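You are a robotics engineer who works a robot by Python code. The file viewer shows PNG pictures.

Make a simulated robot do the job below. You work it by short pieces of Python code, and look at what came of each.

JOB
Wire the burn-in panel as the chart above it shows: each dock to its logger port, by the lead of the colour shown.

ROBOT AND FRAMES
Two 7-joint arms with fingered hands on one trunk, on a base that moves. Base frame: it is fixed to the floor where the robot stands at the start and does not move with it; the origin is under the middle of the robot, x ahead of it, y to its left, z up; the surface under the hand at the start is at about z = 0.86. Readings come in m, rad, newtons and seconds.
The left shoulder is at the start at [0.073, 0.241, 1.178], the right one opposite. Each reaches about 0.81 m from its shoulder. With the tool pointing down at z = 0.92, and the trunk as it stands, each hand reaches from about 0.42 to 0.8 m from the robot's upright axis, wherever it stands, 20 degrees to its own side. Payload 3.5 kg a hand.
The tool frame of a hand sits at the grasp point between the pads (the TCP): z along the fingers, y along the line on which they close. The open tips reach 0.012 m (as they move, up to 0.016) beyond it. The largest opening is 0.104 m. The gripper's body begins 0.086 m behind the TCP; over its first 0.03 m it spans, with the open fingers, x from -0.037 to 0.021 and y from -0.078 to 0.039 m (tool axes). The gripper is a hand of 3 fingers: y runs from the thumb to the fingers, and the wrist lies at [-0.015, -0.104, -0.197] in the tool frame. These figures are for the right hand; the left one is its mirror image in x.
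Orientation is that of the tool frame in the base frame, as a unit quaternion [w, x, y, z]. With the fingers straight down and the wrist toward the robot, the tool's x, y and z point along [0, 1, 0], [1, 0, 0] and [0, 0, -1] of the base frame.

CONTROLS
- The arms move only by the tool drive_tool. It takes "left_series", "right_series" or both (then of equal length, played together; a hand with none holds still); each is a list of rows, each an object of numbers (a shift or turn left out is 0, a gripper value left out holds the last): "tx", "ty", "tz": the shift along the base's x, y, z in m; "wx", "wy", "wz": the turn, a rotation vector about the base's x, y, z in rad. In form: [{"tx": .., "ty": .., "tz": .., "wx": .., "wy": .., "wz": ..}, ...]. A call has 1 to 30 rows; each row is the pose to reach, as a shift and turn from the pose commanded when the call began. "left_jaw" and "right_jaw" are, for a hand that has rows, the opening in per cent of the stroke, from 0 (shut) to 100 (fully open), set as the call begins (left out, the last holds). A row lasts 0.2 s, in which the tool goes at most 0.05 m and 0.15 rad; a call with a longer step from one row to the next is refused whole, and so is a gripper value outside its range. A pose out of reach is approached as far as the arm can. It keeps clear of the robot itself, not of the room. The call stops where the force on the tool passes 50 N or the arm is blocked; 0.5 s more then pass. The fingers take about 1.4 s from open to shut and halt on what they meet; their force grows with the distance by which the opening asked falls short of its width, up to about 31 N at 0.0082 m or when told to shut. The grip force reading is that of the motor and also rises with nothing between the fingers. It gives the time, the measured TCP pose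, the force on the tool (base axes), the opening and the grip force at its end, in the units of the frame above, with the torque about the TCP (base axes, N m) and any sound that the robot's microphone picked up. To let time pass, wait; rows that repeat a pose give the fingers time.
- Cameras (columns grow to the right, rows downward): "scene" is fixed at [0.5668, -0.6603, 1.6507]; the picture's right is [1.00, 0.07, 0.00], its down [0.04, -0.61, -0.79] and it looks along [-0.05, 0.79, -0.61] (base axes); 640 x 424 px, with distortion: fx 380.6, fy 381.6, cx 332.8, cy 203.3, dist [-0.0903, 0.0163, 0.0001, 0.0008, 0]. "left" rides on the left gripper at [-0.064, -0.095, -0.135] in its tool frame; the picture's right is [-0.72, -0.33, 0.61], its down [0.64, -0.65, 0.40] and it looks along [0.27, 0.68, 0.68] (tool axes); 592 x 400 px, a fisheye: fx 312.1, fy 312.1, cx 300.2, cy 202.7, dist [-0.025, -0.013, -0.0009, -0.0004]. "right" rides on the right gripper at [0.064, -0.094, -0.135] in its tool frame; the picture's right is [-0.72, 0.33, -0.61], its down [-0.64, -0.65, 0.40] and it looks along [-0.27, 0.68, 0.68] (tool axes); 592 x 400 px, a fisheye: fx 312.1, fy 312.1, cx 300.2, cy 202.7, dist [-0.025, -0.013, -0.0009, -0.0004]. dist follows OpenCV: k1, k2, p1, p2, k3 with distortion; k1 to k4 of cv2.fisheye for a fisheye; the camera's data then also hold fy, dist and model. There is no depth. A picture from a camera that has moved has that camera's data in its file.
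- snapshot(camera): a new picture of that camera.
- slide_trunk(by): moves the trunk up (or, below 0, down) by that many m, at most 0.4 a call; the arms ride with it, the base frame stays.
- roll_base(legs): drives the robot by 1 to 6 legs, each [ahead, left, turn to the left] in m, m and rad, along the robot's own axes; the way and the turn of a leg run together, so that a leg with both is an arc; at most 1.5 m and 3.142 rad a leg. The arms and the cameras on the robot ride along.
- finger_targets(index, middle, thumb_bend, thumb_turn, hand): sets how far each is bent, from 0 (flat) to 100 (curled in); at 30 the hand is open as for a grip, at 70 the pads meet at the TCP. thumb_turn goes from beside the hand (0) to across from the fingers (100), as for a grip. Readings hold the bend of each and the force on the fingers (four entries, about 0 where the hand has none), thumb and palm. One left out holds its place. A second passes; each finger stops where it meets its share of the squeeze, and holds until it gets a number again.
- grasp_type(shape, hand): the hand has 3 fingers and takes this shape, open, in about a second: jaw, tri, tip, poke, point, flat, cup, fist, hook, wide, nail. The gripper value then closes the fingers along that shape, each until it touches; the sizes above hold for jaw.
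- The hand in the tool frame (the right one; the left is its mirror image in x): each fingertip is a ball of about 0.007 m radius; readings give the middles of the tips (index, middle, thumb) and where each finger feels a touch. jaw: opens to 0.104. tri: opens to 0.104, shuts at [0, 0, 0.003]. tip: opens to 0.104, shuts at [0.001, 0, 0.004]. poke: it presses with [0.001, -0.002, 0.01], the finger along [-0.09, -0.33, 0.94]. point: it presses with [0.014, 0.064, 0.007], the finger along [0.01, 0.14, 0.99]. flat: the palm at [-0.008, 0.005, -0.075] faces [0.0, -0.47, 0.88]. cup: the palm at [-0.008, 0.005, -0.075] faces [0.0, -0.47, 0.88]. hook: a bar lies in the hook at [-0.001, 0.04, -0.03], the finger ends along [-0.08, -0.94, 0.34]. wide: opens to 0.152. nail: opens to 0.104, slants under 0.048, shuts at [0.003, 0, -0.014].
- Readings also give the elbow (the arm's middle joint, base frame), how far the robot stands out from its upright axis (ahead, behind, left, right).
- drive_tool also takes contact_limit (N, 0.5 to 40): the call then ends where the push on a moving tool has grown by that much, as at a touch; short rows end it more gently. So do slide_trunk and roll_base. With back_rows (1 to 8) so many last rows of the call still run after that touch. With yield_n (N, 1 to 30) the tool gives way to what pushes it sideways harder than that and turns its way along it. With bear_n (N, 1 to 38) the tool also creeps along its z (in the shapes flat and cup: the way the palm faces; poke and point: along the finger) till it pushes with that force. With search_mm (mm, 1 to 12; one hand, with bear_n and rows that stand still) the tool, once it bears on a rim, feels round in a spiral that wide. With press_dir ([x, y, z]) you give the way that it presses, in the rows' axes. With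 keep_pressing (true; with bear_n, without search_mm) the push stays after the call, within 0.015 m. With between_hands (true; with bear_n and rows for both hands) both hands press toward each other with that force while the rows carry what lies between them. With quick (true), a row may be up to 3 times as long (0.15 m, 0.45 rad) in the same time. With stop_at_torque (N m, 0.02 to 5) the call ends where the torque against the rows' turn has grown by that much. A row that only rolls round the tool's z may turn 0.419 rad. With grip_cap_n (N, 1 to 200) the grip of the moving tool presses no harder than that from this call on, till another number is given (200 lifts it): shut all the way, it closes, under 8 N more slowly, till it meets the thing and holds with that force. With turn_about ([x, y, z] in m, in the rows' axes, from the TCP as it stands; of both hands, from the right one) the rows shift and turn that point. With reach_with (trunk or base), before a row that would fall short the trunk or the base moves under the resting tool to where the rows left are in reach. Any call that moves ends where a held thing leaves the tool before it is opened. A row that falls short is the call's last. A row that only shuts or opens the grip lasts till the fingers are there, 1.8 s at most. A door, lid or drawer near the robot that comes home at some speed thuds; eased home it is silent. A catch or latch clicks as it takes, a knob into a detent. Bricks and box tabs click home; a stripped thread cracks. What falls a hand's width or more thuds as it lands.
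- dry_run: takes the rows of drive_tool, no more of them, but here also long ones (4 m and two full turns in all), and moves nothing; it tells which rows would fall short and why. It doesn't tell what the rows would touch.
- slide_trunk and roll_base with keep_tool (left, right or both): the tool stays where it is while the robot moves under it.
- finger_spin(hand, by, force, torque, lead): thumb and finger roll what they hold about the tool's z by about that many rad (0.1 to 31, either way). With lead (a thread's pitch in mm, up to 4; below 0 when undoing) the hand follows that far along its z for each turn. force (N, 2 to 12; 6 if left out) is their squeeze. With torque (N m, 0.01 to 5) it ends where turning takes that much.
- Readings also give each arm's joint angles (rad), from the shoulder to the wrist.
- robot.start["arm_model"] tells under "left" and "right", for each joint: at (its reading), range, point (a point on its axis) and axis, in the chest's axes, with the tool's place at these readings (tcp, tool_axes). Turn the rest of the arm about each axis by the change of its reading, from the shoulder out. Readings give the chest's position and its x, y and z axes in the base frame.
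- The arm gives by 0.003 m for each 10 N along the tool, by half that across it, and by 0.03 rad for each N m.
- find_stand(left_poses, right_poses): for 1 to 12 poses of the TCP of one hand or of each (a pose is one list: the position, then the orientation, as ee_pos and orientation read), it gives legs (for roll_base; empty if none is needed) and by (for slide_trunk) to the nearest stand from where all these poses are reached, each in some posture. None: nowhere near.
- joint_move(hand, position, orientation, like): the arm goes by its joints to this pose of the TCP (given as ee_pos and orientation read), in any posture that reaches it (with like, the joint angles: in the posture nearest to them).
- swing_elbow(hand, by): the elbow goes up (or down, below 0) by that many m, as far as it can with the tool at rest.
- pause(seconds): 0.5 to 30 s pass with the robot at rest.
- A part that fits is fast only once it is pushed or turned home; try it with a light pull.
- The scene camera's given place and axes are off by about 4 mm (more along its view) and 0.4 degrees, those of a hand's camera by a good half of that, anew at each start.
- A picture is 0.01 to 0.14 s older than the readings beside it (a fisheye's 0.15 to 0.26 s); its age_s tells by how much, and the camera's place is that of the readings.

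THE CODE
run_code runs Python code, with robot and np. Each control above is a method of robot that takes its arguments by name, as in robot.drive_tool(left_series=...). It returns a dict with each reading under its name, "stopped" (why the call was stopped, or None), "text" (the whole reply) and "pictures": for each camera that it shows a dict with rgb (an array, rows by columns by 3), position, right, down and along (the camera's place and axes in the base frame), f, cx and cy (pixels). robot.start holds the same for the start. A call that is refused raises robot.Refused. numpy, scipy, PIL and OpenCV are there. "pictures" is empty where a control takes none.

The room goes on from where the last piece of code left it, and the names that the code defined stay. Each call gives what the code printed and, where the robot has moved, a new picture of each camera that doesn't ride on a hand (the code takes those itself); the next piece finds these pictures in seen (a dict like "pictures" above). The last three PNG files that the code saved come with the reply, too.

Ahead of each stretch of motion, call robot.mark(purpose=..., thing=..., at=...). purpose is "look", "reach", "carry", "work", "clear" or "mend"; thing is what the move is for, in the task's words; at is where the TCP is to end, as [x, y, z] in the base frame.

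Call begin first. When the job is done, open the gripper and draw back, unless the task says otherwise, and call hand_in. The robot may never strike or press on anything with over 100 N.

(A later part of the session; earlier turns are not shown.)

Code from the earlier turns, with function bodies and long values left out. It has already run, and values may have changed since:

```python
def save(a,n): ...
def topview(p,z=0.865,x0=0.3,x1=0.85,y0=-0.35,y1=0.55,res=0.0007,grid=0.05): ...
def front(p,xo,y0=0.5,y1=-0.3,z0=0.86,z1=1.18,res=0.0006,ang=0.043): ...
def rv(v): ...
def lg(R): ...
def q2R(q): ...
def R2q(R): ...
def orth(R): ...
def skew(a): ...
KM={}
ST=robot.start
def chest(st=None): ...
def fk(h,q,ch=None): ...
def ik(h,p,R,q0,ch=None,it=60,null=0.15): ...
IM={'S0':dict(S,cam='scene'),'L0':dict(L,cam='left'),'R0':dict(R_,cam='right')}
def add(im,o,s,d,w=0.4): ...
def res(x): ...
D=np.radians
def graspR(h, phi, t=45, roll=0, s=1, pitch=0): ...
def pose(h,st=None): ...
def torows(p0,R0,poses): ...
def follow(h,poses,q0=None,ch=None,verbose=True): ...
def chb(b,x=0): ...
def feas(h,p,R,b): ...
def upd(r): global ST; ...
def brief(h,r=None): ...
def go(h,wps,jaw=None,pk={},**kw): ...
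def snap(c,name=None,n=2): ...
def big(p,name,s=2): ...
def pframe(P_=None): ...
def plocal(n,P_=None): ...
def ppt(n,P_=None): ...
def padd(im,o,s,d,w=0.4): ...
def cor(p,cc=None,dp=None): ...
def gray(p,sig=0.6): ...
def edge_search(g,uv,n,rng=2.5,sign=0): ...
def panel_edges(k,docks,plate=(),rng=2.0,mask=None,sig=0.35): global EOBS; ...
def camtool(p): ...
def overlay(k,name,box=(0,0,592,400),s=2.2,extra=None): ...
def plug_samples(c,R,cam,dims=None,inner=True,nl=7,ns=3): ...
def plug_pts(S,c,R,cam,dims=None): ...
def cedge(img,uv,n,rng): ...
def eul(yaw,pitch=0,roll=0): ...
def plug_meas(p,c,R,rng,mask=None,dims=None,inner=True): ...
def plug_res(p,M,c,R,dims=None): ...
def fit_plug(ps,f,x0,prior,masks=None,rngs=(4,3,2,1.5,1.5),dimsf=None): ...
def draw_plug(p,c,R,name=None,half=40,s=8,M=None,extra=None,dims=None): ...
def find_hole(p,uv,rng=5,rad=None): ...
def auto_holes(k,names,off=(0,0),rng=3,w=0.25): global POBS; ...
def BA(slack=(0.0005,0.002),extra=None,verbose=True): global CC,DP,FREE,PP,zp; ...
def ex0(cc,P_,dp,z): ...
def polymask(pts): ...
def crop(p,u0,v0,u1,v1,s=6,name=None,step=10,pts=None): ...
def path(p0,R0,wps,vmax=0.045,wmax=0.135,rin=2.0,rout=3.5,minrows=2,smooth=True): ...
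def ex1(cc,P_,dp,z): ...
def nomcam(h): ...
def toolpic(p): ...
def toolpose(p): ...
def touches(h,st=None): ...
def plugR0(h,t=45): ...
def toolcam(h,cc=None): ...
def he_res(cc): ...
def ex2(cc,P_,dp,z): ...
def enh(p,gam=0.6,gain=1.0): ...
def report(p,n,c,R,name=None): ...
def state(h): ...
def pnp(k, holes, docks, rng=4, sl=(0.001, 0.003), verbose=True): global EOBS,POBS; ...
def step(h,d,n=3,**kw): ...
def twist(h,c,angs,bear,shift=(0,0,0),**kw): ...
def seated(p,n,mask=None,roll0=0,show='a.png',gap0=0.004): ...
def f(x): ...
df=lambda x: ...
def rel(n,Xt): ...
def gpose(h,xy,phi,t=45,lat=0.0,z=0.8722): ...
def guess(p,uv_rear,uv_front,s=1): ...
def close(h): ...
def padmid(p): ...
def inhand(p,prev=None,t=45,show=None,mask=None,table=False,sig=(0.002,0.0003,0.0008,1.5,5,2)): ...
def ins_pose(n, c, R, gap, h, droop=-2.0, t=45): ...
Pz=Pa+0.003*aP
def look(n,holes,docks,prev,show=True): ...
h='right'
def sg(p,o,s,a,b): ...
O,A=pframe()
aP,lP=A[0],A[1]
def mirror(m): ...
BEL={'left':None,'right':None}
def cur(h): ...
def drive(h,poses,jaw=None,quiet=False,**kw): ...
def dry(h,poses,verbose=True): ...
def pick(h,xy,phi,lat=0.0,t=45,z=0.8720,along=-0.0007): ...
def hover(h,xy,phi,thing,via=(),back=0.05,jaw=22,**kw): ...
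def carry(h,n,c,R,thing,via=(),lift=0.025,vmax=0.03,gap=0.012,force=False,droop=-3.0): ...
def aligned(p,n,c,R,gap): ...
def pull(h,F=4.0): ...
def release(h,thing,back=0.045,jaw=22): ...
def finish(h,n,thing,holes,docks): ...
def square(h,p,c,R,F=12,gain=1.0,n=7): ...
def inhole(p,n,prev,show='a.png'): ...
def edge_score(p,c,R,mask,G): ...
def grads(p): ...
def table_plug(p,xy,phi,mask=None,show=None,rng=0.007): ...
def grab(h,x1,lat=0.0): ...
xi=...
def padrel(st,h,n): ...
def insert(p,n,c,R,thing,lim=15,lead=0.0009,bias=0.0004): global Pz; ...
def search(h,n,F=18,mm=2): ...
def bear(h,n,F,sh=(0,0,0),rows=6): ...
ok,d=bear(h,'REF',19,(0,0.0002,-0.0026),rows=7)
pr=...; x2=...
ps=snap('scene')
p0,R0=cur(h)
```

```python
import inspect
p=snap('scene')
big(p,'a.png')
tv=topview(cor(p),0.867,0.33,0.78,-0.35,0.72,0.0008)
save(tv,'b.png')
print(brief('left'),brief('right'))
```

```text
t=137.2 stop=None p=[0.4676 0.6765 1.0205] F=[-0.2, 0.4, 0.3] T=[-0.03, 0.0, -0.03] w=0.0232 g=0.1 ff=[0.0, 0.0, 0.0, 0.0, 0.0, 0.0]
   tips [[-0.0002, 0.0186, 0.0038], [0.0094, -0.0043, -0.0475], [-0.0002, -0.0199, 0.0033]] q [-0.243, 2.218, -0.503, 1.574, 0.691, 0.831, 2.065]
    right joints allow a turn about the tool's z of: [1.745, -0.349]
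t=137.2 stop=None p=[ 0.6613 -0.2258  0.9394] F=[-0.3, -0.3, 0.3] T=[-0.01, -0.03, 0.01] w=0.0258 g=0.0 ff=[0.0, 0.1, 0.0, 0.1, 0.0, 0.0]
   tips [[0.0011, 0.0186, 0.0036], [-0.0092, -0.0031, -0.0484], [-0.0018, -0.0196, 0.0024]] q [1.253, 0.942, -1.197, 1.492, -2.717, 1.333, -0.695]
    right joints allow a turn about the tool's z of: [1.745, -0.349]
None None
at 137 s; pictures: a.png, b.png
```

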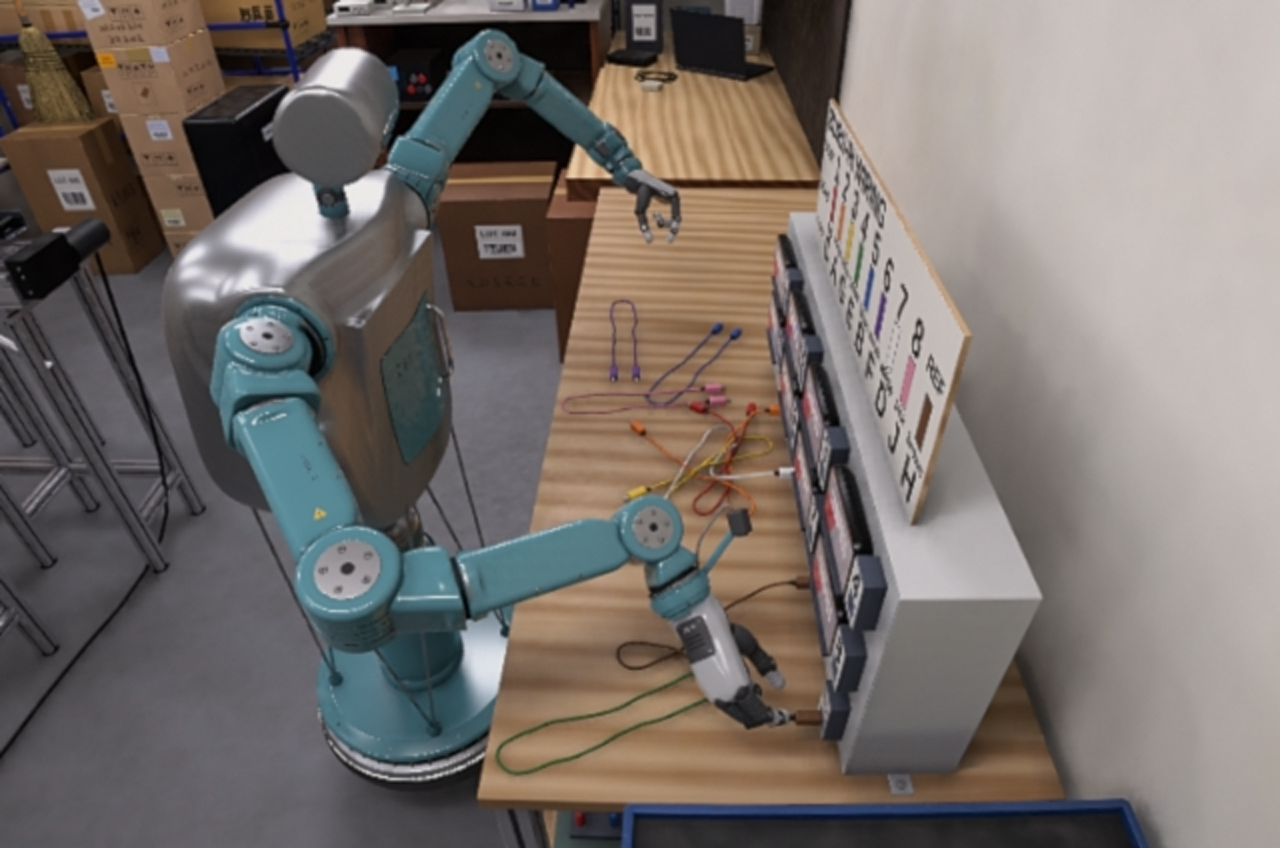

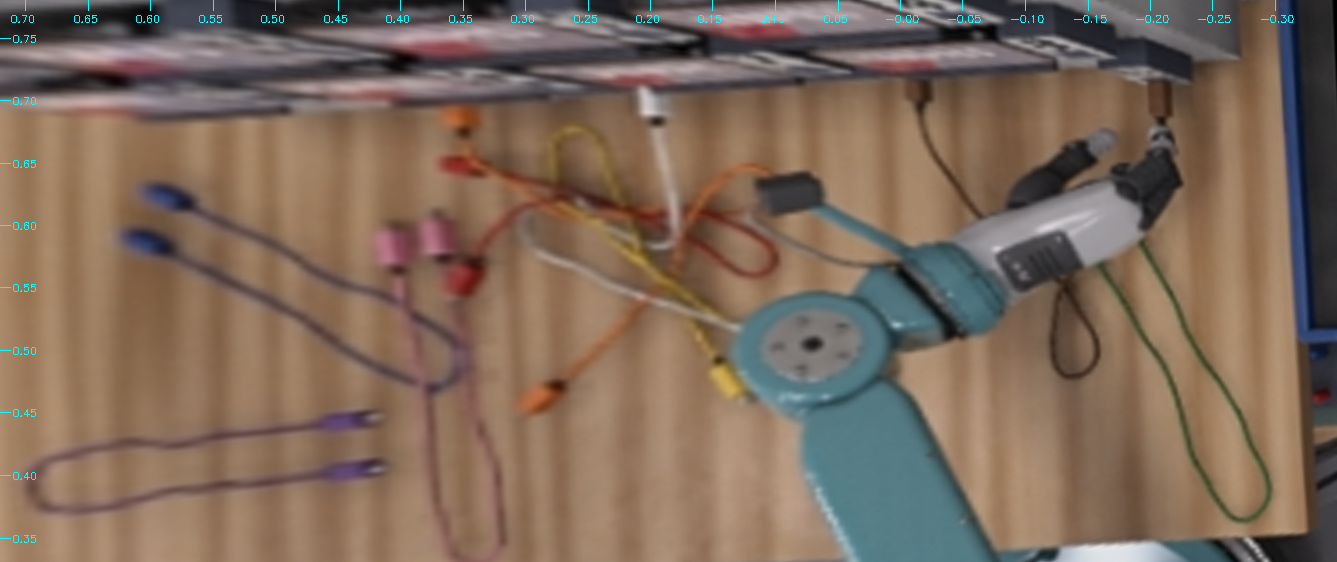

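```python
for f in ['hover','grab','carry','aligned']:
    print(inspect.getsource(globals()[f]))
print(KM['right']['rng'], KM['left']['rng'])
print(chest())
p=snap('right'); big(p,'a.png')
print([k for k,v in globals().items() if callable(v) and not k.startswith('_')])
```

```text
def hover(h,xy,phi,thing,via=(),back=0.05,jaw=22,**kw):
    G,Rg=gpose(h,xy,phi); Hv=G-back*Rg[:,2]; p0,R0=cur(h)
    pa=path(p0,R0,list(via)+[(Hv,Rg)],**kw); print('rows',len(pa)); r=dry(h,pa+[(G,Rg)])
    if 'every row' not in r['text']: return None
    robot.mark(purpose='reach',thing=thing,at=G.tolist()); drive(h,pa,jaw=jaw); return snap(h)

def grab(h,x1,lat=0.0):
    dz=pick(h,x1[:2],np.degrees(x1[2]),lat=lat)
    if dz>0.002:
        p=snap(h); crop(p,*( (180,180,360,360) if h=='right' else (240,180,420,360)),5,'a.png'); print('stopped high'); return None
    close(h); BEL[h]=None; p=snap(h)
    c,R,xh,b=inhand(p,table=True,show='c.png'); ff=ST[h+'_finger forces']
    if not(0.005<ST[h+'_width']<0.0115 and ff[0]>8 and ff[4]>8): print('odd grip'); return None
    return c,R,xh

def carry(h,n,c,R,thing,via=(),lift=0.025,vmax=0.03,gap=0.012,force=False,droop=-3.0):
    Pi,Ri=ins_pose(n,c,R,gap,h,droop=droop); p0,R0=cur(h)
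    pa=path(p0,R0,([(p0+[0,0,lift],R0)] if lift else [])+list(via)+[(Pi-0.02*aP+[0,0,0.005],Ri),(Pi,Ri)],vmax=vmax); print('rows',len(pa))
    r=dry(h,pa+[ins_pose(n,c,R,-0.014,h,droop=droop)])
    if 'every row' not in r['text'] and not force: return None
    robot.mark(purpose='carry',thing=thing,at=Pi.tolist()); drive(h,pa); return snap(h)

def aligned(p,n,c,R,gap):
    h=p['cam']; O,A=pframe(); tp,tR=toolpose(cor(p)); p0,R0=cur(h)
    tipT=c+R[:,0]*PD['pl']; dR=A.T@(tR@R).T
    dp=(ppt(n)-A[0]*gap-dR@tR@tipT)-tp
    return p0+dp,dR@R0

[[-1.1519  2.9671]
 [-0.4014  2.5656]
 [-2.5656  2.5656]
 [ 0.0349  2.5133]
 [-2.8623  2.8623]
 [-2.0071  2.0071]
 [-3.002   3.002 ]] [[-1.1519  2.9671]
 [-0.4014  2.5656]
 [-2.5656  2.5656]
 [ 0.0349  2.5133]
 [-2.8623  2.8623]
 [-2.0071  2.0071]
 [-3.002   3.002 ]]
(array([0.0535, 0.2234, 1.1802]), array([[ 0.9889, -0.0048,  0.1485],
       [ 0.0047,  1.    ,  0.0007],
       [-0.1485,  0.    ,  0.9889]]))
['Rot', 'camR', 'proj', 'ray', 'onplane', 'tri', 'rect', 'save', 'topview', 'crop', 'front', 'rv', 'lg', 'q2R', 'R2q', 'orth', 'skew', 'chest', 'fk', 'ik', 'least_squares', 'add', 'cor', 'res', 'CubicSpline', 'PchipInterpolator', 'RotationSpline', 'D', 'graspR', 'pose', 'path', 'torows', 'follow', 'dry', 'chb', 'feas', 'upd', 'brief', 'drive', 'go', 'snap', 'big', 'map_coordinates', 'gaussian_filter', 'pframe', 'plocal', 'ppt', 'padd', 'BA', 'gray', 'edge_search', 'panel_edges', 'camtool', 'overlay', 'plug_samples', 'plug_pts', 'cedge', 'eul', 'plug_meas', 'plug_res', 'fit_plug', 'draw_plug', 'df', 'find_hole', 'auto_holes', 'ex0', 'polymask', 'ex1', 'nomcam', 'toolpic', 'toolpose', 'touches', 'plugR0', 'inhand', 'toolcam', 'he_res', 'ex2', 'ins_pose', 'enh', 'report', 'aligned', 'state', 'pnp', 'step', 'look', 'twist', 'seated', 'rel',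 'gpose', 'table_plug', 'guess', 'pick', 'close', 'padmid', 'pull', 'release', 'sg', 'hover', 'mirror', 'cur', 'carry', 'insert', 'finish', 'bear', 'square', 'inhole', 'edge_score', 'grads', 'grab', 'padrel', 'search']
at 137 s; pictures: a.png
```

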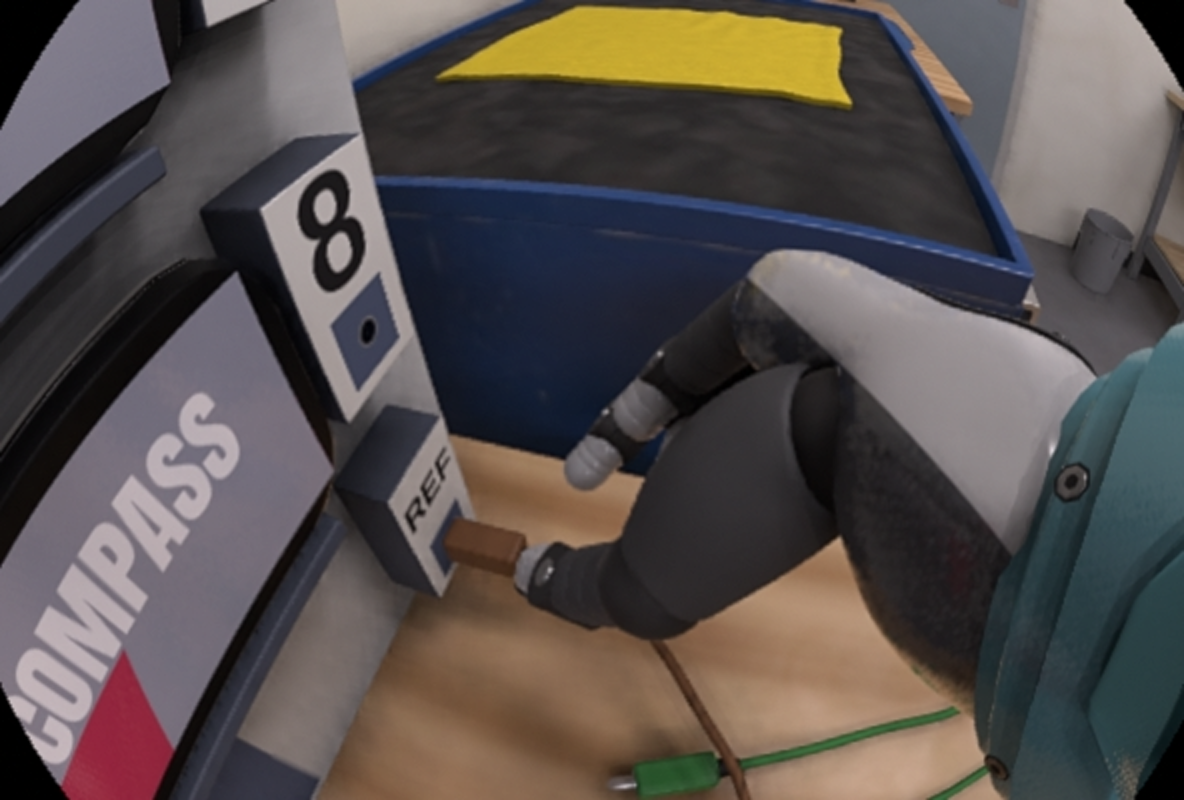

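```python
G,Rg=gpose('right',(0.593,-0.140),27)
rng_=np.random.default_rng(0)
sols=[]
lo,hi=KM['right']['rng'].T
for i in range(150):
    q,e,m=ik('right',G,Rg,lo+(hi-lo)*rng_.random(7),it=80,null=0.0)
    if e<1e-3: sols.append((q,m,fk('right',q)[2][3]))
sols.sort(key=lambda s:(s[0][5]>0,s[2][2]))
for q,m,el in sols: print(q.round(2),round(m,2),el.round(2))
print(fk('right',np.array(ST['right_joint angles']))[2][3])
```

```text
[ 0.34  0.13  0.24  1.86 -0.04 -1.12  1.16] 0.53 [ 0.16 -0.06  0.89]
[ 0.34  0.14  0.23  1.86 -0.04 -1.12  1.17] 0.54 [ 0.16 -0.06  0.89]
[ 0.33  0.19  0.19  1.86 -0.03 -1.12  1.24] 0.59 [ 0.16 -0.08  0.89]
[ 0.42 -0.1   0.43  1.86 -0.08 -1.1   0.88] 0.31 [0.18 0.   0.89]
[ 0.32  0.23  0.15  1.86 -0.02 -1.12  1.29] 0.63 [ 0.15 -0.09  0.89]
[ 0.42 -0.1   0.43  1.86 -0.09 -1.1   0.87] 0.3 [0.18 0.   0.89]
[ 0.5  -0.24  0.58  1.86 -0.11 -1.09  0.68] 0.16 [0.2  0.04 0.91]
[ 0.5  -0.24  0.58  1.86 -0.11 -1.09  0.68] 0.16 [0.2  0.04 0.91]
[ 0.5  -0.25  0.58  1.86 -0.11 -1.08  0.68] 0.16 [0.2  0.04 0.91]
[ 0.6  -0.37  0.74  1.86 -0.14 -1.06  0.49] 0.04 [0.22 0.07 0.93]
[ 0.32  0.55 -0.11  1.86  0.05 -1.12  1.67] 0.65 [ 0.15 -0.17  0.93]
[ 0.64 -0.4   0.79  1.86 -0.14 -1.06  0.43] 0.0 [0.23 0.08 0.93]
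[ 0.64 -0.4   0.79  1.86 -0.14 -1.06  0.43] 0.0 [0.23 0.08 0.93]
[ 0.64 -0.4   0.79  1.86 -0.14 -1.06  0.43] 0.0 [0.23 0.08 0.93]
[ 0.64 -0.4   0.79  1.86 -0.14 -1.06  0.43] 0.0 [0.23 0.08 0.93]
[ 0.64 -0.4   0.79  1.86 -0.14 -1.06  0.43] 0.0 [0.23 0.08 0.93]
[ 0.64 -0.4   0.79  1.86 -0.14 -1.06  0.43] 0.0 [0.23 0.08 0.93]
[ 0.64 -0.4   0.79  1.86 -0.14 -1.06  0.43] 0.0 [0.23 0.08 0.93]
[ 0.35  0.68 -0.24  1.86  0.07 -1.11  1.83] 0.65 [ 0.15 -0.2   0.95]
[ 0.37  0.74 -0.3   1.86  0.08 -1.1   1.91] 0.65 [ 0.15 -0.21  0.96]
[ 0.4   0.81 -0.38  1.86  0.1  -1.1   1.99] 0.65 [ 0.15 -0.23  0.97]
[ 0.47  0.9  -0.52  1.86  0.11 -1.08  2.11] 0.65 [ 0.16 -0.24  1.  ]
[ 0.8   1.09 -1.01  1.86  0.15 -1.05  2.43] 0.57 [ 0.19 -0.27  1.06]
[ 1.04  1.14 -1.32  1.86  0.16 -1.03  2.57] 0.43 [ 0.2  -0.28  1.09]
[ 1.15  1.14 -1.46  1.86  0.16 -1.02  2.63] 0.37 [ 0.2  -0.28  1.1 ]
[ 1.34  1.14 -1.7   1.86  0.17 -1.01  2.73] 0.27 [ 0.21 -0.28  1.12]
[ 1.35  1.14 -1.72  1.86  0.17 -1.01  2.74] 0.27 [ 0.22 -0.28  1.12]
[ 1.37  1.14 -1.74  1.86  0.17 -1.    2.75] 0.26 [ 0.22 -0.28  1.12]
[ 1.66  1.09 -2.11  1.86  0.17 -0.98  2.92] 0.09 [ 0.23 -0.27  1.15]
[ 1.7   1.08 -2.16  1.86  0.17 -0.98  2.94] 0.06 [ 0.24 -0.27  1.16]
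[ 1.72  1.08 -2.19  1.86  0.17 -0.97  2.96] 0.04 [ 0.24 -0.27  1.16]
[ 1.78  1.05 -2.27  1.86  0.17 -0.97  3.  ] 0.0 [ 0.24 -0.27  1.17]
[ 1.78  1.05 -2.27  1.86  0.17 -0.97  3.  ] 0.0 [ 0.24 -0.27  1.17]
[ 1.78  1.05 -2.27  1.86  0.17 -0.97  3.  ] 0.0 [ 0.24 -0.27  1.17]
[ 1.78  1.05 -2.27  1.86  0.17 -0.97  3.  ] 0.0 [ 0.24 -0.27  1.17]
[ 1.78  1.05 -2.27  1.86  0.17 -0.97  3.  ] 0.0 [ 0.24 -0.27  1.17]
[ 1.78  1.05 -2.27  1.86  0.17 -0.97  3.  ] 0.0 [ 0.24 -0.27  1.17]
[ 1.83 -0.4   2.35  1.86 -0.11 -0.87 -1.04] 0.0 [0.36 0.08 1.19]
[ 1.87 -0.37  2.4   1.86 -0.1  -0.86 -1.11] 0.03 [0.36 0.07 1.2 ]
[ 1.95 -0.27  2.53  1.86 -0.08 -0.85 -1.29] 0.03 [0.37 0.05 1.22]
[ 1.97 -0.24  2.57  1.86 -0.07 -0.85 -1.34] 0.0 [0.37 0.04 1.23]
[ 1.97 -0.24  2.57  1.86 -0.07 -0.85 -1.34] 0.0 [0.37 0.04 1.23]
[ 1.97 -0.24  2.57  1.86 -0.07 -0.85 -1.34] 0.0 [0.37 0.04 1.23]
[-0.99  2.57  0.13  1.86  0.12 -0.88 -2.56] 0.0 [ 0.32 -0.18  1.26]
[-0.99  2.57  0.13  1.86  0.12 -0.88 -2.56] 0.0 [ 0.32 -0.18  1.26]
[-0.99  2.57  0.13  1.86  0.12 -0.88 -2.56] 0.0 [ 0.32 -0.18  1.26]
[ 0.2579 -0.2443  1.097 ]
at 137 s; pictures: none, as the robot has not moved
```

```python
def chs(db):
    t,R=chest(); return t+np.array([0,db,0]),R
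def family(h,p,R,ch,n=25,sgn=1,seed=None):
    out=[]; lo,hi=KM[h]['rng'].T; q0=np.array(ST[h+'_joint angles']) if seed is None else np.array(seed)
    for i in range(n):
        q,e,m=ik(h,p,R,np.clip(q0+rng_.normal(0,0.35,7),lo,hi),ch,it=50,null=0.0)
        if e<1e-3 and q[5]*sgn>0: out.append((q,m,fk(h,q,ch)[2][3]))
    return out
for db in (-0.04,-0.06,-0.08,-0.10,-0.12,-0.15):
    f=family('right',G,Rg,chs(db))
    if f:
        b=max(f,key=lambda s:s[1]); print(db,len(f),b[0].round(2),round(b[1],2),b[2].round(2))
    else: print(db,None)
```

```text
-0.04 None
-0.06 None
-0.08 None
-0.1 None
-0.12 None
-0.15 None
at 137 s; pictures: none, as the robot has not moved
```

```python
def sweep(h,p,R,ch,seedq):
    # self-motion sweep without joint limits on the wrist
    keep=KM[h]['rng'].copy(); KM[h]['rng']=keep.copy(); KM[h]['rng'][4]=[-7,7]; KM[h]['rng'][6]=[-7,7]; KM[h]['rng'][5]=[-3,3]
    out=[]
    try:
        for s in seedq:
            q,e,m=ik(h,p,R,s,ch,it=60,null=0.0)
            if e<1e-3: out.append((q,fk(h,q,ch)[2][3]))
    finally: KM[h]['rng']=keep
    return out
sd=[np.array(s) for s in ([0.35,0.68,-0.24,1.86,-3.07,1.11,-1.3],[0.8,1.09,-1.01,1.86,-3,1.05,-0.7],[1.35,1.14,-1.72,1.86,-3,1.0,-0.4],[1.78,1.05,-2.27,1.86,-3,1,-0.14])]
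for db in (-0.25,-0.2,-0.17,-0.12,-0.06,0,0.1,0.2):
    print('b=%.2f'%(0.222+db))
    for q,el in sweep('right',G,Rg,chs(db),sd): print('   ',q.round(2),el.round(2))
```

```text
b=-0.03
    [ 0.55  0.15 -0.67  1.79 -3.59  1.48 -1.15] [ 0.21 -0.29  0.91]
    [ 0.92  0.42 -1.17  1.79 -3.25  1.61 -0.69] [ 0.28 -0.36  0.98]
    [ 1.32  0.47 -1.67  1.79 -2.94  1.59 -0.3 ] [ 0.33 -0.38  1.07]
    [ 1.63  0.39 -2.06  1.79 -2.72  1.49  0.  ] [ 0.36 -0.36  1.14]
b=0.02
    [ 0.51  0.26 -0.59  1.86 -3.5   1.43 -1.19] [ 0.2  -0.28  0.91]
    [ 0.89  0.57 -1.13  1.86 -3.2   1.54 -0.7 ] [ 0.27 -0.36  0.99]
    [ 1.33  0.63 -1.69  1.86 -2.95  1.51 -0.31] [ 0.32 -0.37  1.07]
    [ 1.66  0.53 -2.11  1.86 -2.77  1.42 -0.01] [ 0.35 -0.35  1.15]
b=0.05
    [ 0.48  0.33 -0.53  1.89 -3.44  1.4  -1.21] [ 0.19 -0.27  0.91]
    [ 0.88  0.65 -1.11  1.89 -3.17  1.48 -0.7 ] [ 0.25 -0.35  0.99]
    [ 1.33  0.72 -1.69  1.89 -2.96  1.45 -0.32] [ 0.3  -0.36  1.08]
    [ 1.68  0.62 -2.14  1.89 -2.8   1.37 -0.02] [ 0.33 -0.34  1.15]
b=0.10
    [ 0.44  0.44 -0.45  1.92 -3.34  1.33 -1.24] [ 0.18 -0.25  0.92]
    [ 0.85  0.79 -1.07  1.92 -3.12  1.38 -0.7 ] [ 0.23 -0.33  1.01]
    [ 1.34  0.86 -1.7   1.92 -2.97  1.34 -0.34] [ 0.28 -0.35  1.09]
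    [ 1.71  0.76 -2.18  1.92 -2.86  1.27 -0.04] [ 0.31 -0.33  1.16]
b=0.16
    [ 0.39  0.56 -0.34  1.91 -3.21  1.23 -1.27] [ 0.16 -0.23  0.93]
    [ 0.82  0.95 -1.04  1.91 -3.06  1.22 -0.7 ] [ 0.21 -0.31  1.03]
    [ 1.35  1.01 -1.71  1.91 -2.98  1.18 -0.37] [ 0.25 -0.32  1.11]
    [ 1.74  0.92 -2.23  1.91 -2.92  1.13 -0.09] [ 0.28 -0.3   1.16]
b=0.22
    [ 0.34  0.69 -0.24  1.86 -3.07  1.11 -1.31] [ 0.15 -0.2   0.95]
    [ 0.8   1.09 -1.02  1.86 -2.99  1.05 -0.71] [ 0.19 -0.27  1.06]
    [ 1.35  1.14 -1.72  1.86 -2.97  1.01 -0.41] [ 0.22 -0.28  1.12]
    [ 1.78  1.06 -2.27  1.86 -2.97  0.97 -0.14] [ 0.24 -0.27  1.17]
b=0.32
    [ 0.29  0.87 -0.13  1.69 -2.83  0.87 -1.4 ] [ 0.13 -0.15  0.99]
    [ 0.78  1.25 -1.    1.69 -2.88  0.73 -0.77] [ 0.16 -0.2   1.09]
    [ 1.37  1.29 -1.73  1.69 -2.94  0.69 -0.49] [ 0.18 -0.2   1.13]
    [ 1.82  1.22 -2.32  1.69 -3.01  0.66 -0.22] [ 0.2  -0.19  1.17]
b=0.42
    [ 0.35  1.03 -0.17  1.38 -2.5   0.62 -1.62] [ 0.14 -0.07  1.03]
    [ 0.84  1.31 -1.06  1.38 -2.63  0.41 -1.01] [ 0.15 -0.1   1.11]
    [ 1.4   1.33 -1.78  1.38 -2.8   0.35 -0.64] [ 0.17 -0.1   1.14]
    [ 1.81  1.27 -2.34  1.38 -3.03  0.32 -0.24] [ 0.19 -0.1   1.17]
at 137 s; pictures: none, as the robot has not moved
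```

```python
tg=pose('right')[0]+[0,0.2,0]
robot.mark(purpose='reach',thing='green lead plug',at=tg.tolist())
r=upd(robot.roll_base(legs=[[0.0,0.2,0.0]])); BEL['left']=BEL['right']=None
brief('right'); print(chest())
h='right'
for xy,phi in (((0.593,-0.140),27),((0.611,-0.175),27)):
    G,Rg=gpose(h,xy,phi); Hv=G-0.05*Rg[:,2]; p0,R0=cur(h)
    pa=path(p0,R0,[(Hv,Rg)]); dry(h,pa+[(G,Rg)]); follow(h,pa+[(G,Rg)])
p=snap('right'); big(p,'a.png')
```

```text
t=139.1 stop=None p=[ 0.658  -0.0249  0.9375] F=[-0.1, 1.0, 0.3] T=[-0.01, 0.0, 0.01] w=0.0258 g=0.2 ff=[0.1, 0.0, 0.1, 0.0, 0.1, 0.0]
   tips [[0.0011, 0.0186, 0.0036], [-0.0092, -0.0031, -0.0484], [-0.0018, -0.0196, 0.0024]] q [1.253, 0.942, -1.197, 1.491, -2.717, 1.333, -0.695]
(array([0.051 , 0.4222, 1.1816]), array([[ 0.9889, -0.005 ,  0.1485],
       [ 0.0048,  1.    ,  0.0012],
       [-0.1485, -0.0005,  0.9889]]))
every row is in reach
  max err 0.0000 min margin 0.20 end q [ 0.64  1.25 -0.77  1.37 -2.57  0.46 -1.18] elbow [ 0.145 -0.098  1.089]
every row is in reach
  max err 0.0000 min margin 0.23 end q [ 0.9   1.21 -1.04  1.14 -2.3   0.33 -1.42] elbow [ 0.172 -0.092  1.095]
at 139 s; pictures: scene, a.png
```

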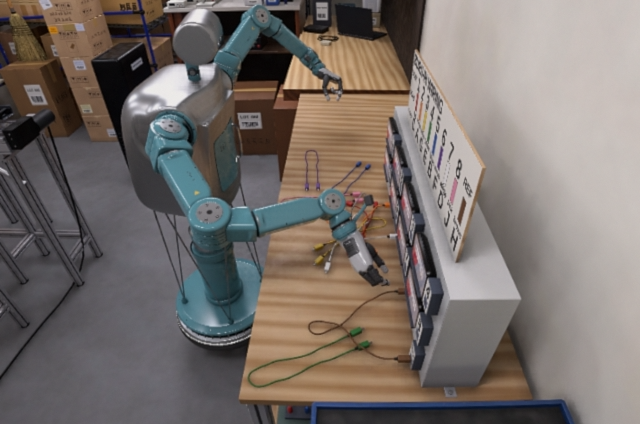

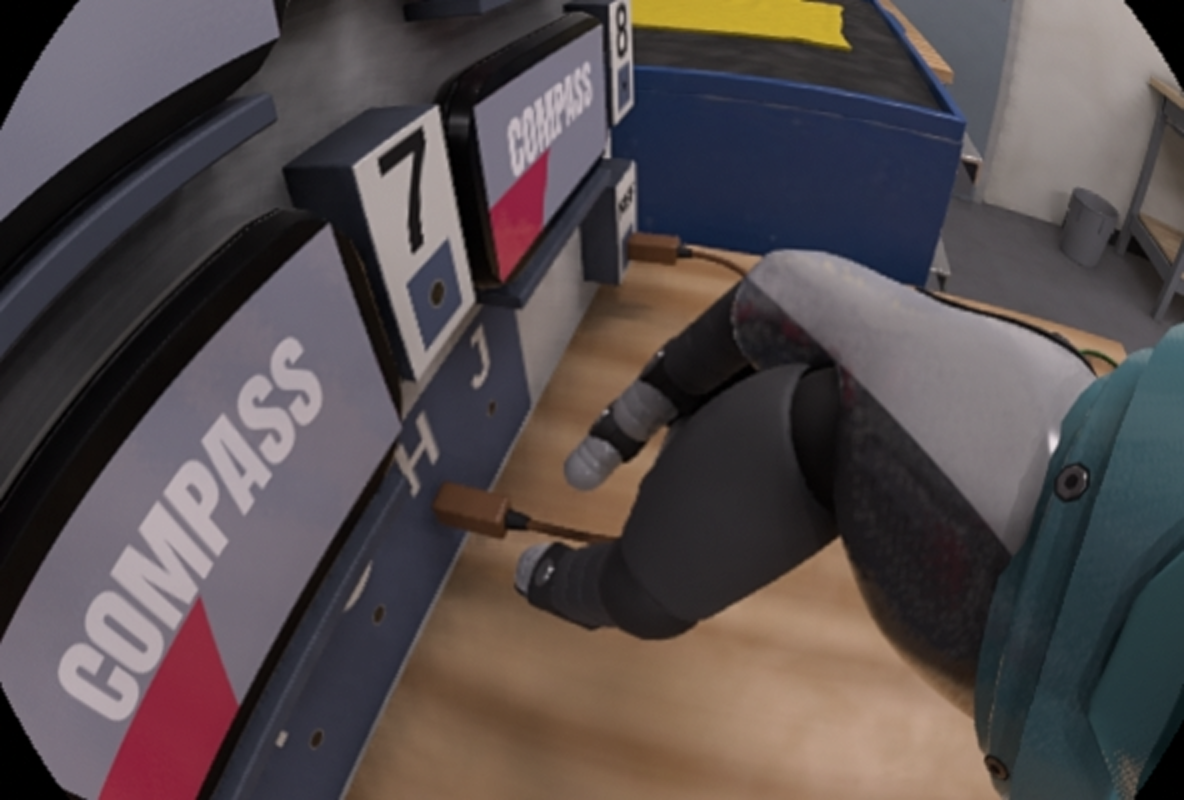

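```python
p=snap('scene',n=4)
tv=topview(cor(p),0.867,0.44,0.74,-0.30,0.16,0.0004); save(tv,'a.png')
crop(p,300,280,420,370,9,'b.png')
```

```text
at 139 s; pictures: a.png, b.png
```

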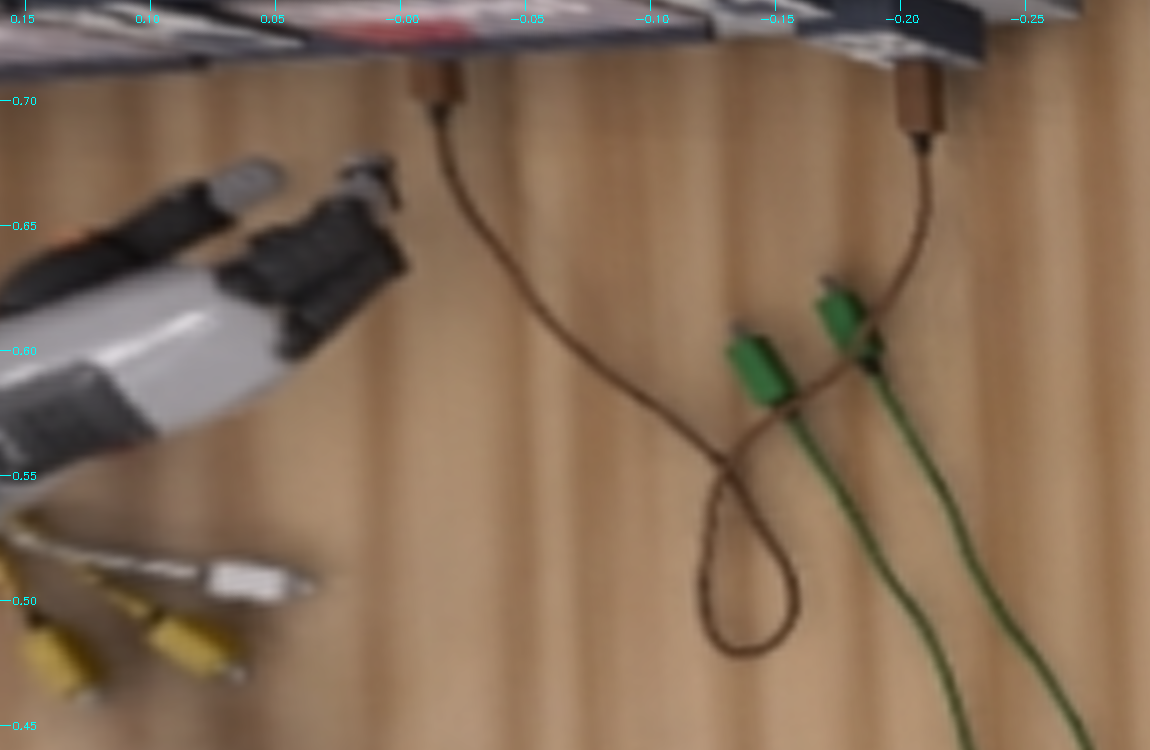

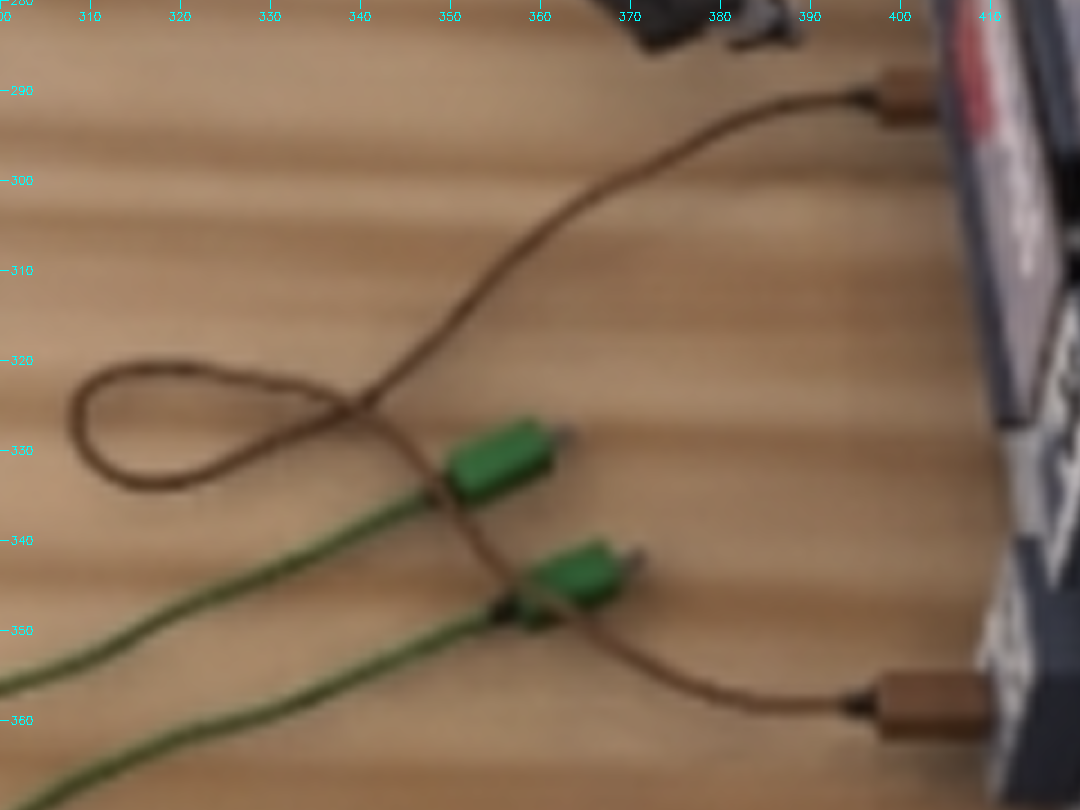

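```python
h='right'; xy=(0.592,-0.1415); phi=27; thing='green lead plug'
p=hover(h,xy,phi,thing)
big(p,'b.png')
pnp(p['name'],['J','8'],['8','R'] if False else ['8'],rng=6,sl=(0.002,0.005))
```

```text
rows 8
every row is in reach
t=141.0 stop=None p=[ 0.5587 -0.1597  0.9094] F=[-0.8, 0.7, -0.5] T=[0.02, 0.01, -0.03] w=0.0258 g=0.0 ff=[0.0, 0.0, 0.1, 0.0, 0.0, 0.0]
   tips [[0.0011, 0.0186, 0.0036], [-0.0092, -0.0031, -0.0484], [-0.0018, -0.0196, 0.0024]] q [1.004, 1.477, -1.257, 1.506, -2.548, 0.384, -0.991]
    right joints allow a turn about the tool's z of: [1.745, -0.175]
pnp R69 holes [('J', [-0.0, -0.1]), ('8', [-0.2, 0.1])] edges 17 rms 0.59 slack [-0.3 -1.6 -0.1  2.   0.   6.7]
at 141 s; pictures: scene, b.png
```

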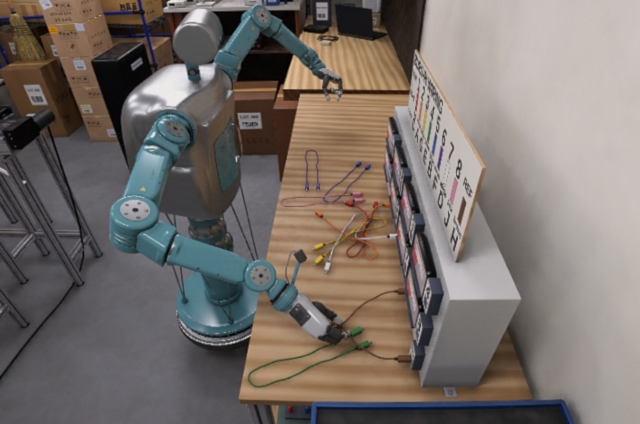

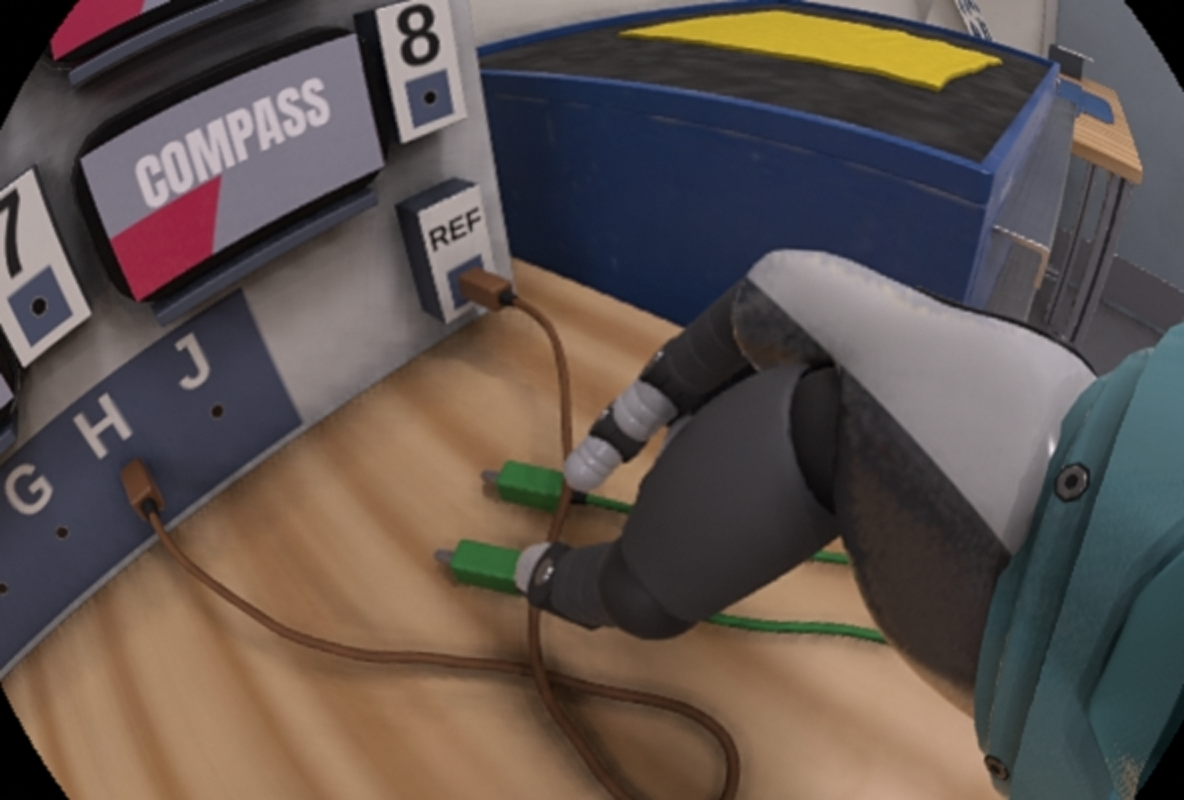

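```python
pnp(p['name'],['J','8','7','G'],['8','7'],rng=5,sl=(0.002,0.005))
x1,b=table_plug(p,xy,phi,show='a.png')
x2,b=table_plug(p,(0.610,-0.177),27,show='b.png')
```

```text
pnp R69 holes [('J', [0.0, 0.1]), ('8', [-0.2, 0.1]), ('7', [0.2, 0.1]), ('G', [0.1, -0.2])] edges 32 rms 0.51 slack [-0.8 -1.9 -0.1  0.9  1.2  7.7]
plug centre [ 0.5912 -0.1417] phi,roll,pitch [30.6 -3.4  0.3] score 0.70 rms 0.64 n 28
plug centre [ 0.6092 -0.1766] phi,roll,pitch [26.8 -3.1 -0. ] score 0.73 rms 0.70 n 37
at 141 s; pictures: a.png, b.png
```

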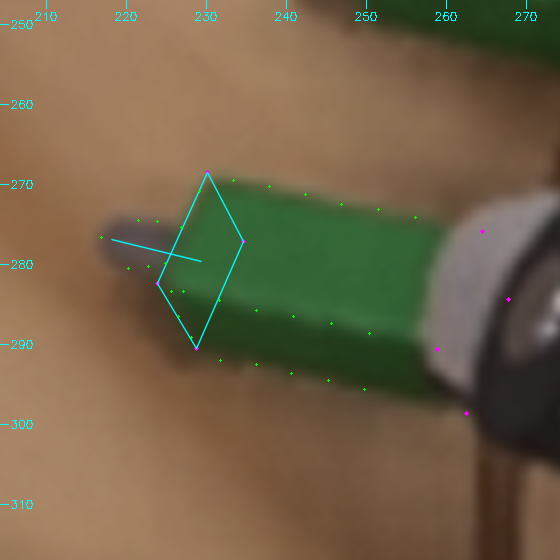

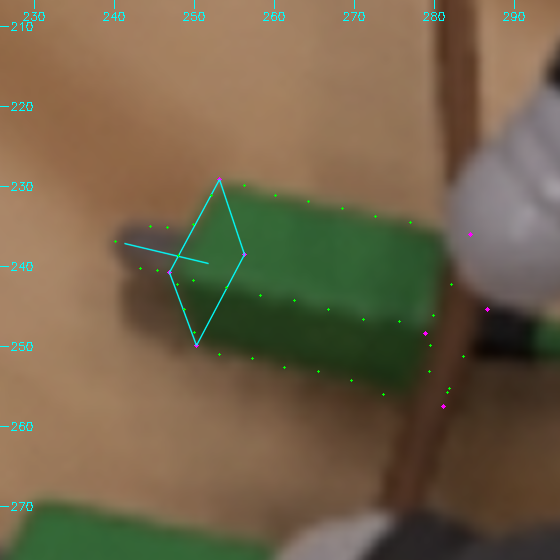

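```python
x1[2]=D(29.5)
g=grab(h,x1,0.001)
if g: c,R,xh=g
big(IM[list(IM)[-1]],'b.png')
```

```text
t=144.1 stop=None p=[ 0.5891 -0.1439  0.8718] F=[-0.3, -0.8, 1.1] T=[0.02, 0.04, 0.02] w=0.0258 g=0.0 ff=[0.0, 0.0, 0.0, 0.1, 1.5, 0.1]
   tips [[0.0011, 0.0186, 0.0036], [-0.0092, -0.0031, -0.0484], [0.0005, -0.02, 0.0017]] q [0.984, 1.326, -1.251, 1.353, -2.581, 0.337, -1.019]
    right_touch: [-, -, [-0.0055, -0.0209, 0.0112]] | right joints allow a turn about the tool's z of: [1.571, -1.222]
dz -0.0002 dxy [ 0.0003 -0.0008]
t=145.2 stop=None p=[ 0.5892 -0.1437  0.8713] F=[0.4, -0.6, -0.1] T=[-0.03, 0.0, 0.01] w=0.0069 g=17.8 ff=[15.5, 0.0, 0.1, 0.1, 15.9, 0.1]
   tips [[0.0007, 0.011, 0.0038], [-0.0091, -0.0041, -0.0493], [0.001, -0.011, 0.0029]] q [0.984, 1.326, -1.251, 1.354, -2.583, 0.337, -1.018]
    left_mean force: [-0.04, 0.21, 0.09] | right_mean force: [-0.08, -0.01, 0.89] | right_touch: [[0.0006, 0.0063, 0.004], -, [0.0009, -0.0058, 0.0033]] | right joints allow a turn about the tool's z of: [1.571, -1.222]
in hand: mm [13.46  0.58 -2.68] deg [ 2.1 -0.2 -0.7] sd [0.19 0.3  0.4 ] [0.7 0.7 1.2] rms 0.75 n 21 tip(a,l,up) [26.   1.3 -4.5]
at 145 s; pictures: scene, c.png, b.png
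```

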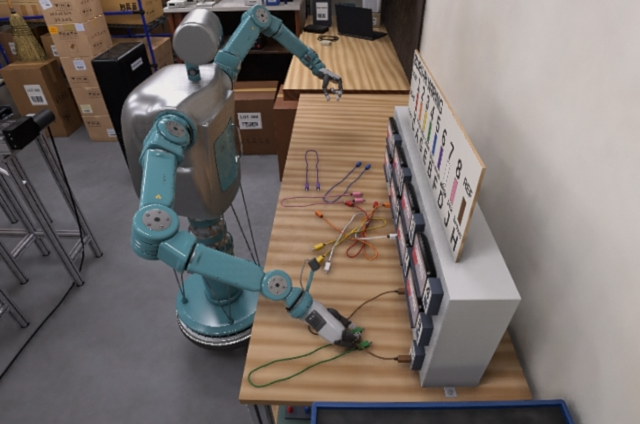

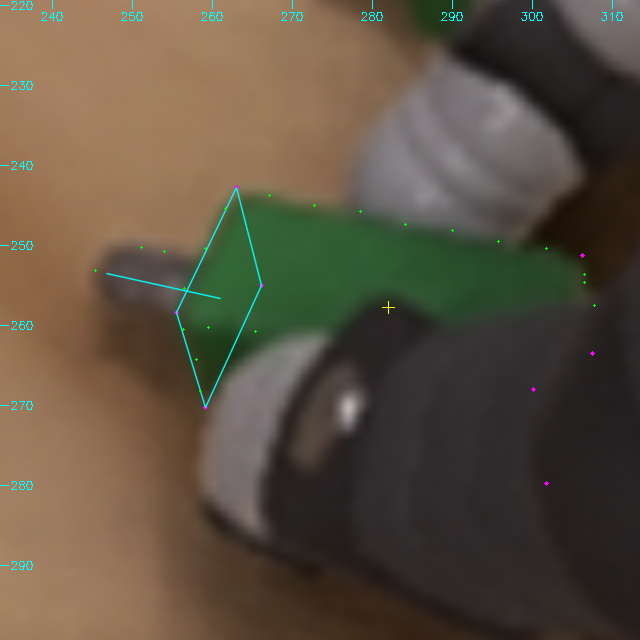

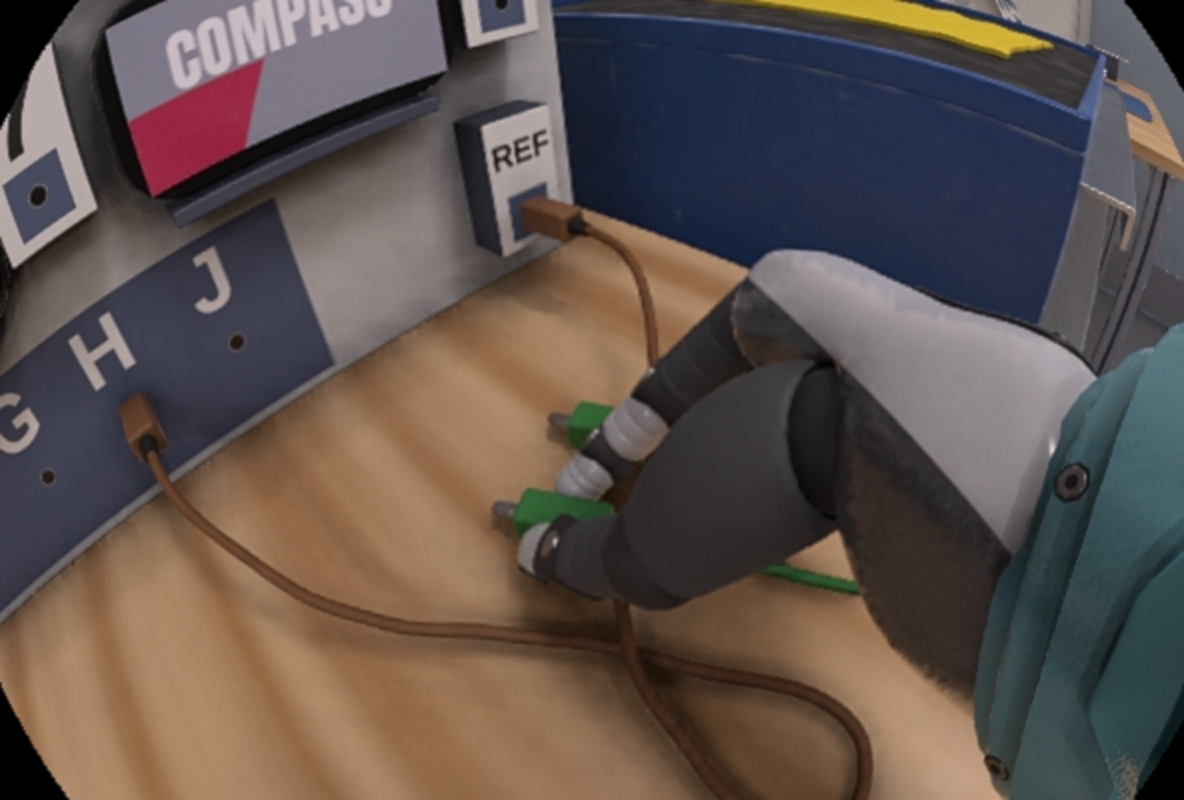

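```python
p0,R0=cur(h); a=np.array([np.cos(D(29)),np.sin(D(29)),0])
via=[(p0+0.008*a+[0,0,0.008],R0),(p0+0.035*a+[0,0,0.028],R0),(np.array([0.632,-0.06,0.925]),graspR(h,22)),(np.array([0.642,0.05,0.922]),graspR(h,8))]
p=carry(h,'E',c,R,thing,via=via,lift=0)
big(p,'a.png')
pnp(p['name'],['E','F','G','7'],['7'],rng=5,sl=(0.002,0.005))
c,R,xi,_=inhand(p,xh,show='c.png'); report(p,'E',c,R,'b.png')
```

```text
rows 14
every row is in reach
t=148.3 stop=None p=[0.6754 0.1087 0.9065] F=[0.9, -0.9, 0.5] T=[0.01, 0.01, -0.03] w=0.0086 g=13.9 ff=[14.1, 0.0, 0.1, 0.0, 13.9, 0.1]
   tips [[0.0016, 0.0097, 0.004], [-0.0085, -0.002, -0.0592], [0.001, -0.0116, 0.003]] q [1.456, 0.63, -1.611, 1.426, -2.69, 1.491, -0.367]
    right_touch: [[0.0022, 0.0063, 0.0039], -, [0.0021, -0.0071, 0.0031]] | right joints allow a turn about the tool's z of: [4.712, -0.698]
pnp R71 holes [('E', [0.1, -0.1]), ('F', [-0.2, 0.7]), ('G', [0.1, -1.6]), ('7', [-0.1, -0.1])] edges 15 rms 0.80 slack [-0.1 -0.2  0.6  0.7 -1.9  1.4]
in hand: mm [13.34  0.32 -1.65] deg [ 2.5 -4.4 -1.6] sd [0.17 0.25 0.38] [0.9 1.2 1.5] rms 0.88 n 21 tip(a,l,up) [26.5  2.  -1.2]
tip - socket (a,l,up) mm [-10.97   1.21   1.77] yaw,elev deg [0.9 1.5] | vision tool - reading mm [-0.7  1.7 -2.1]
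at 150 s; pictures: scene, a.png, c.png, b.png
```

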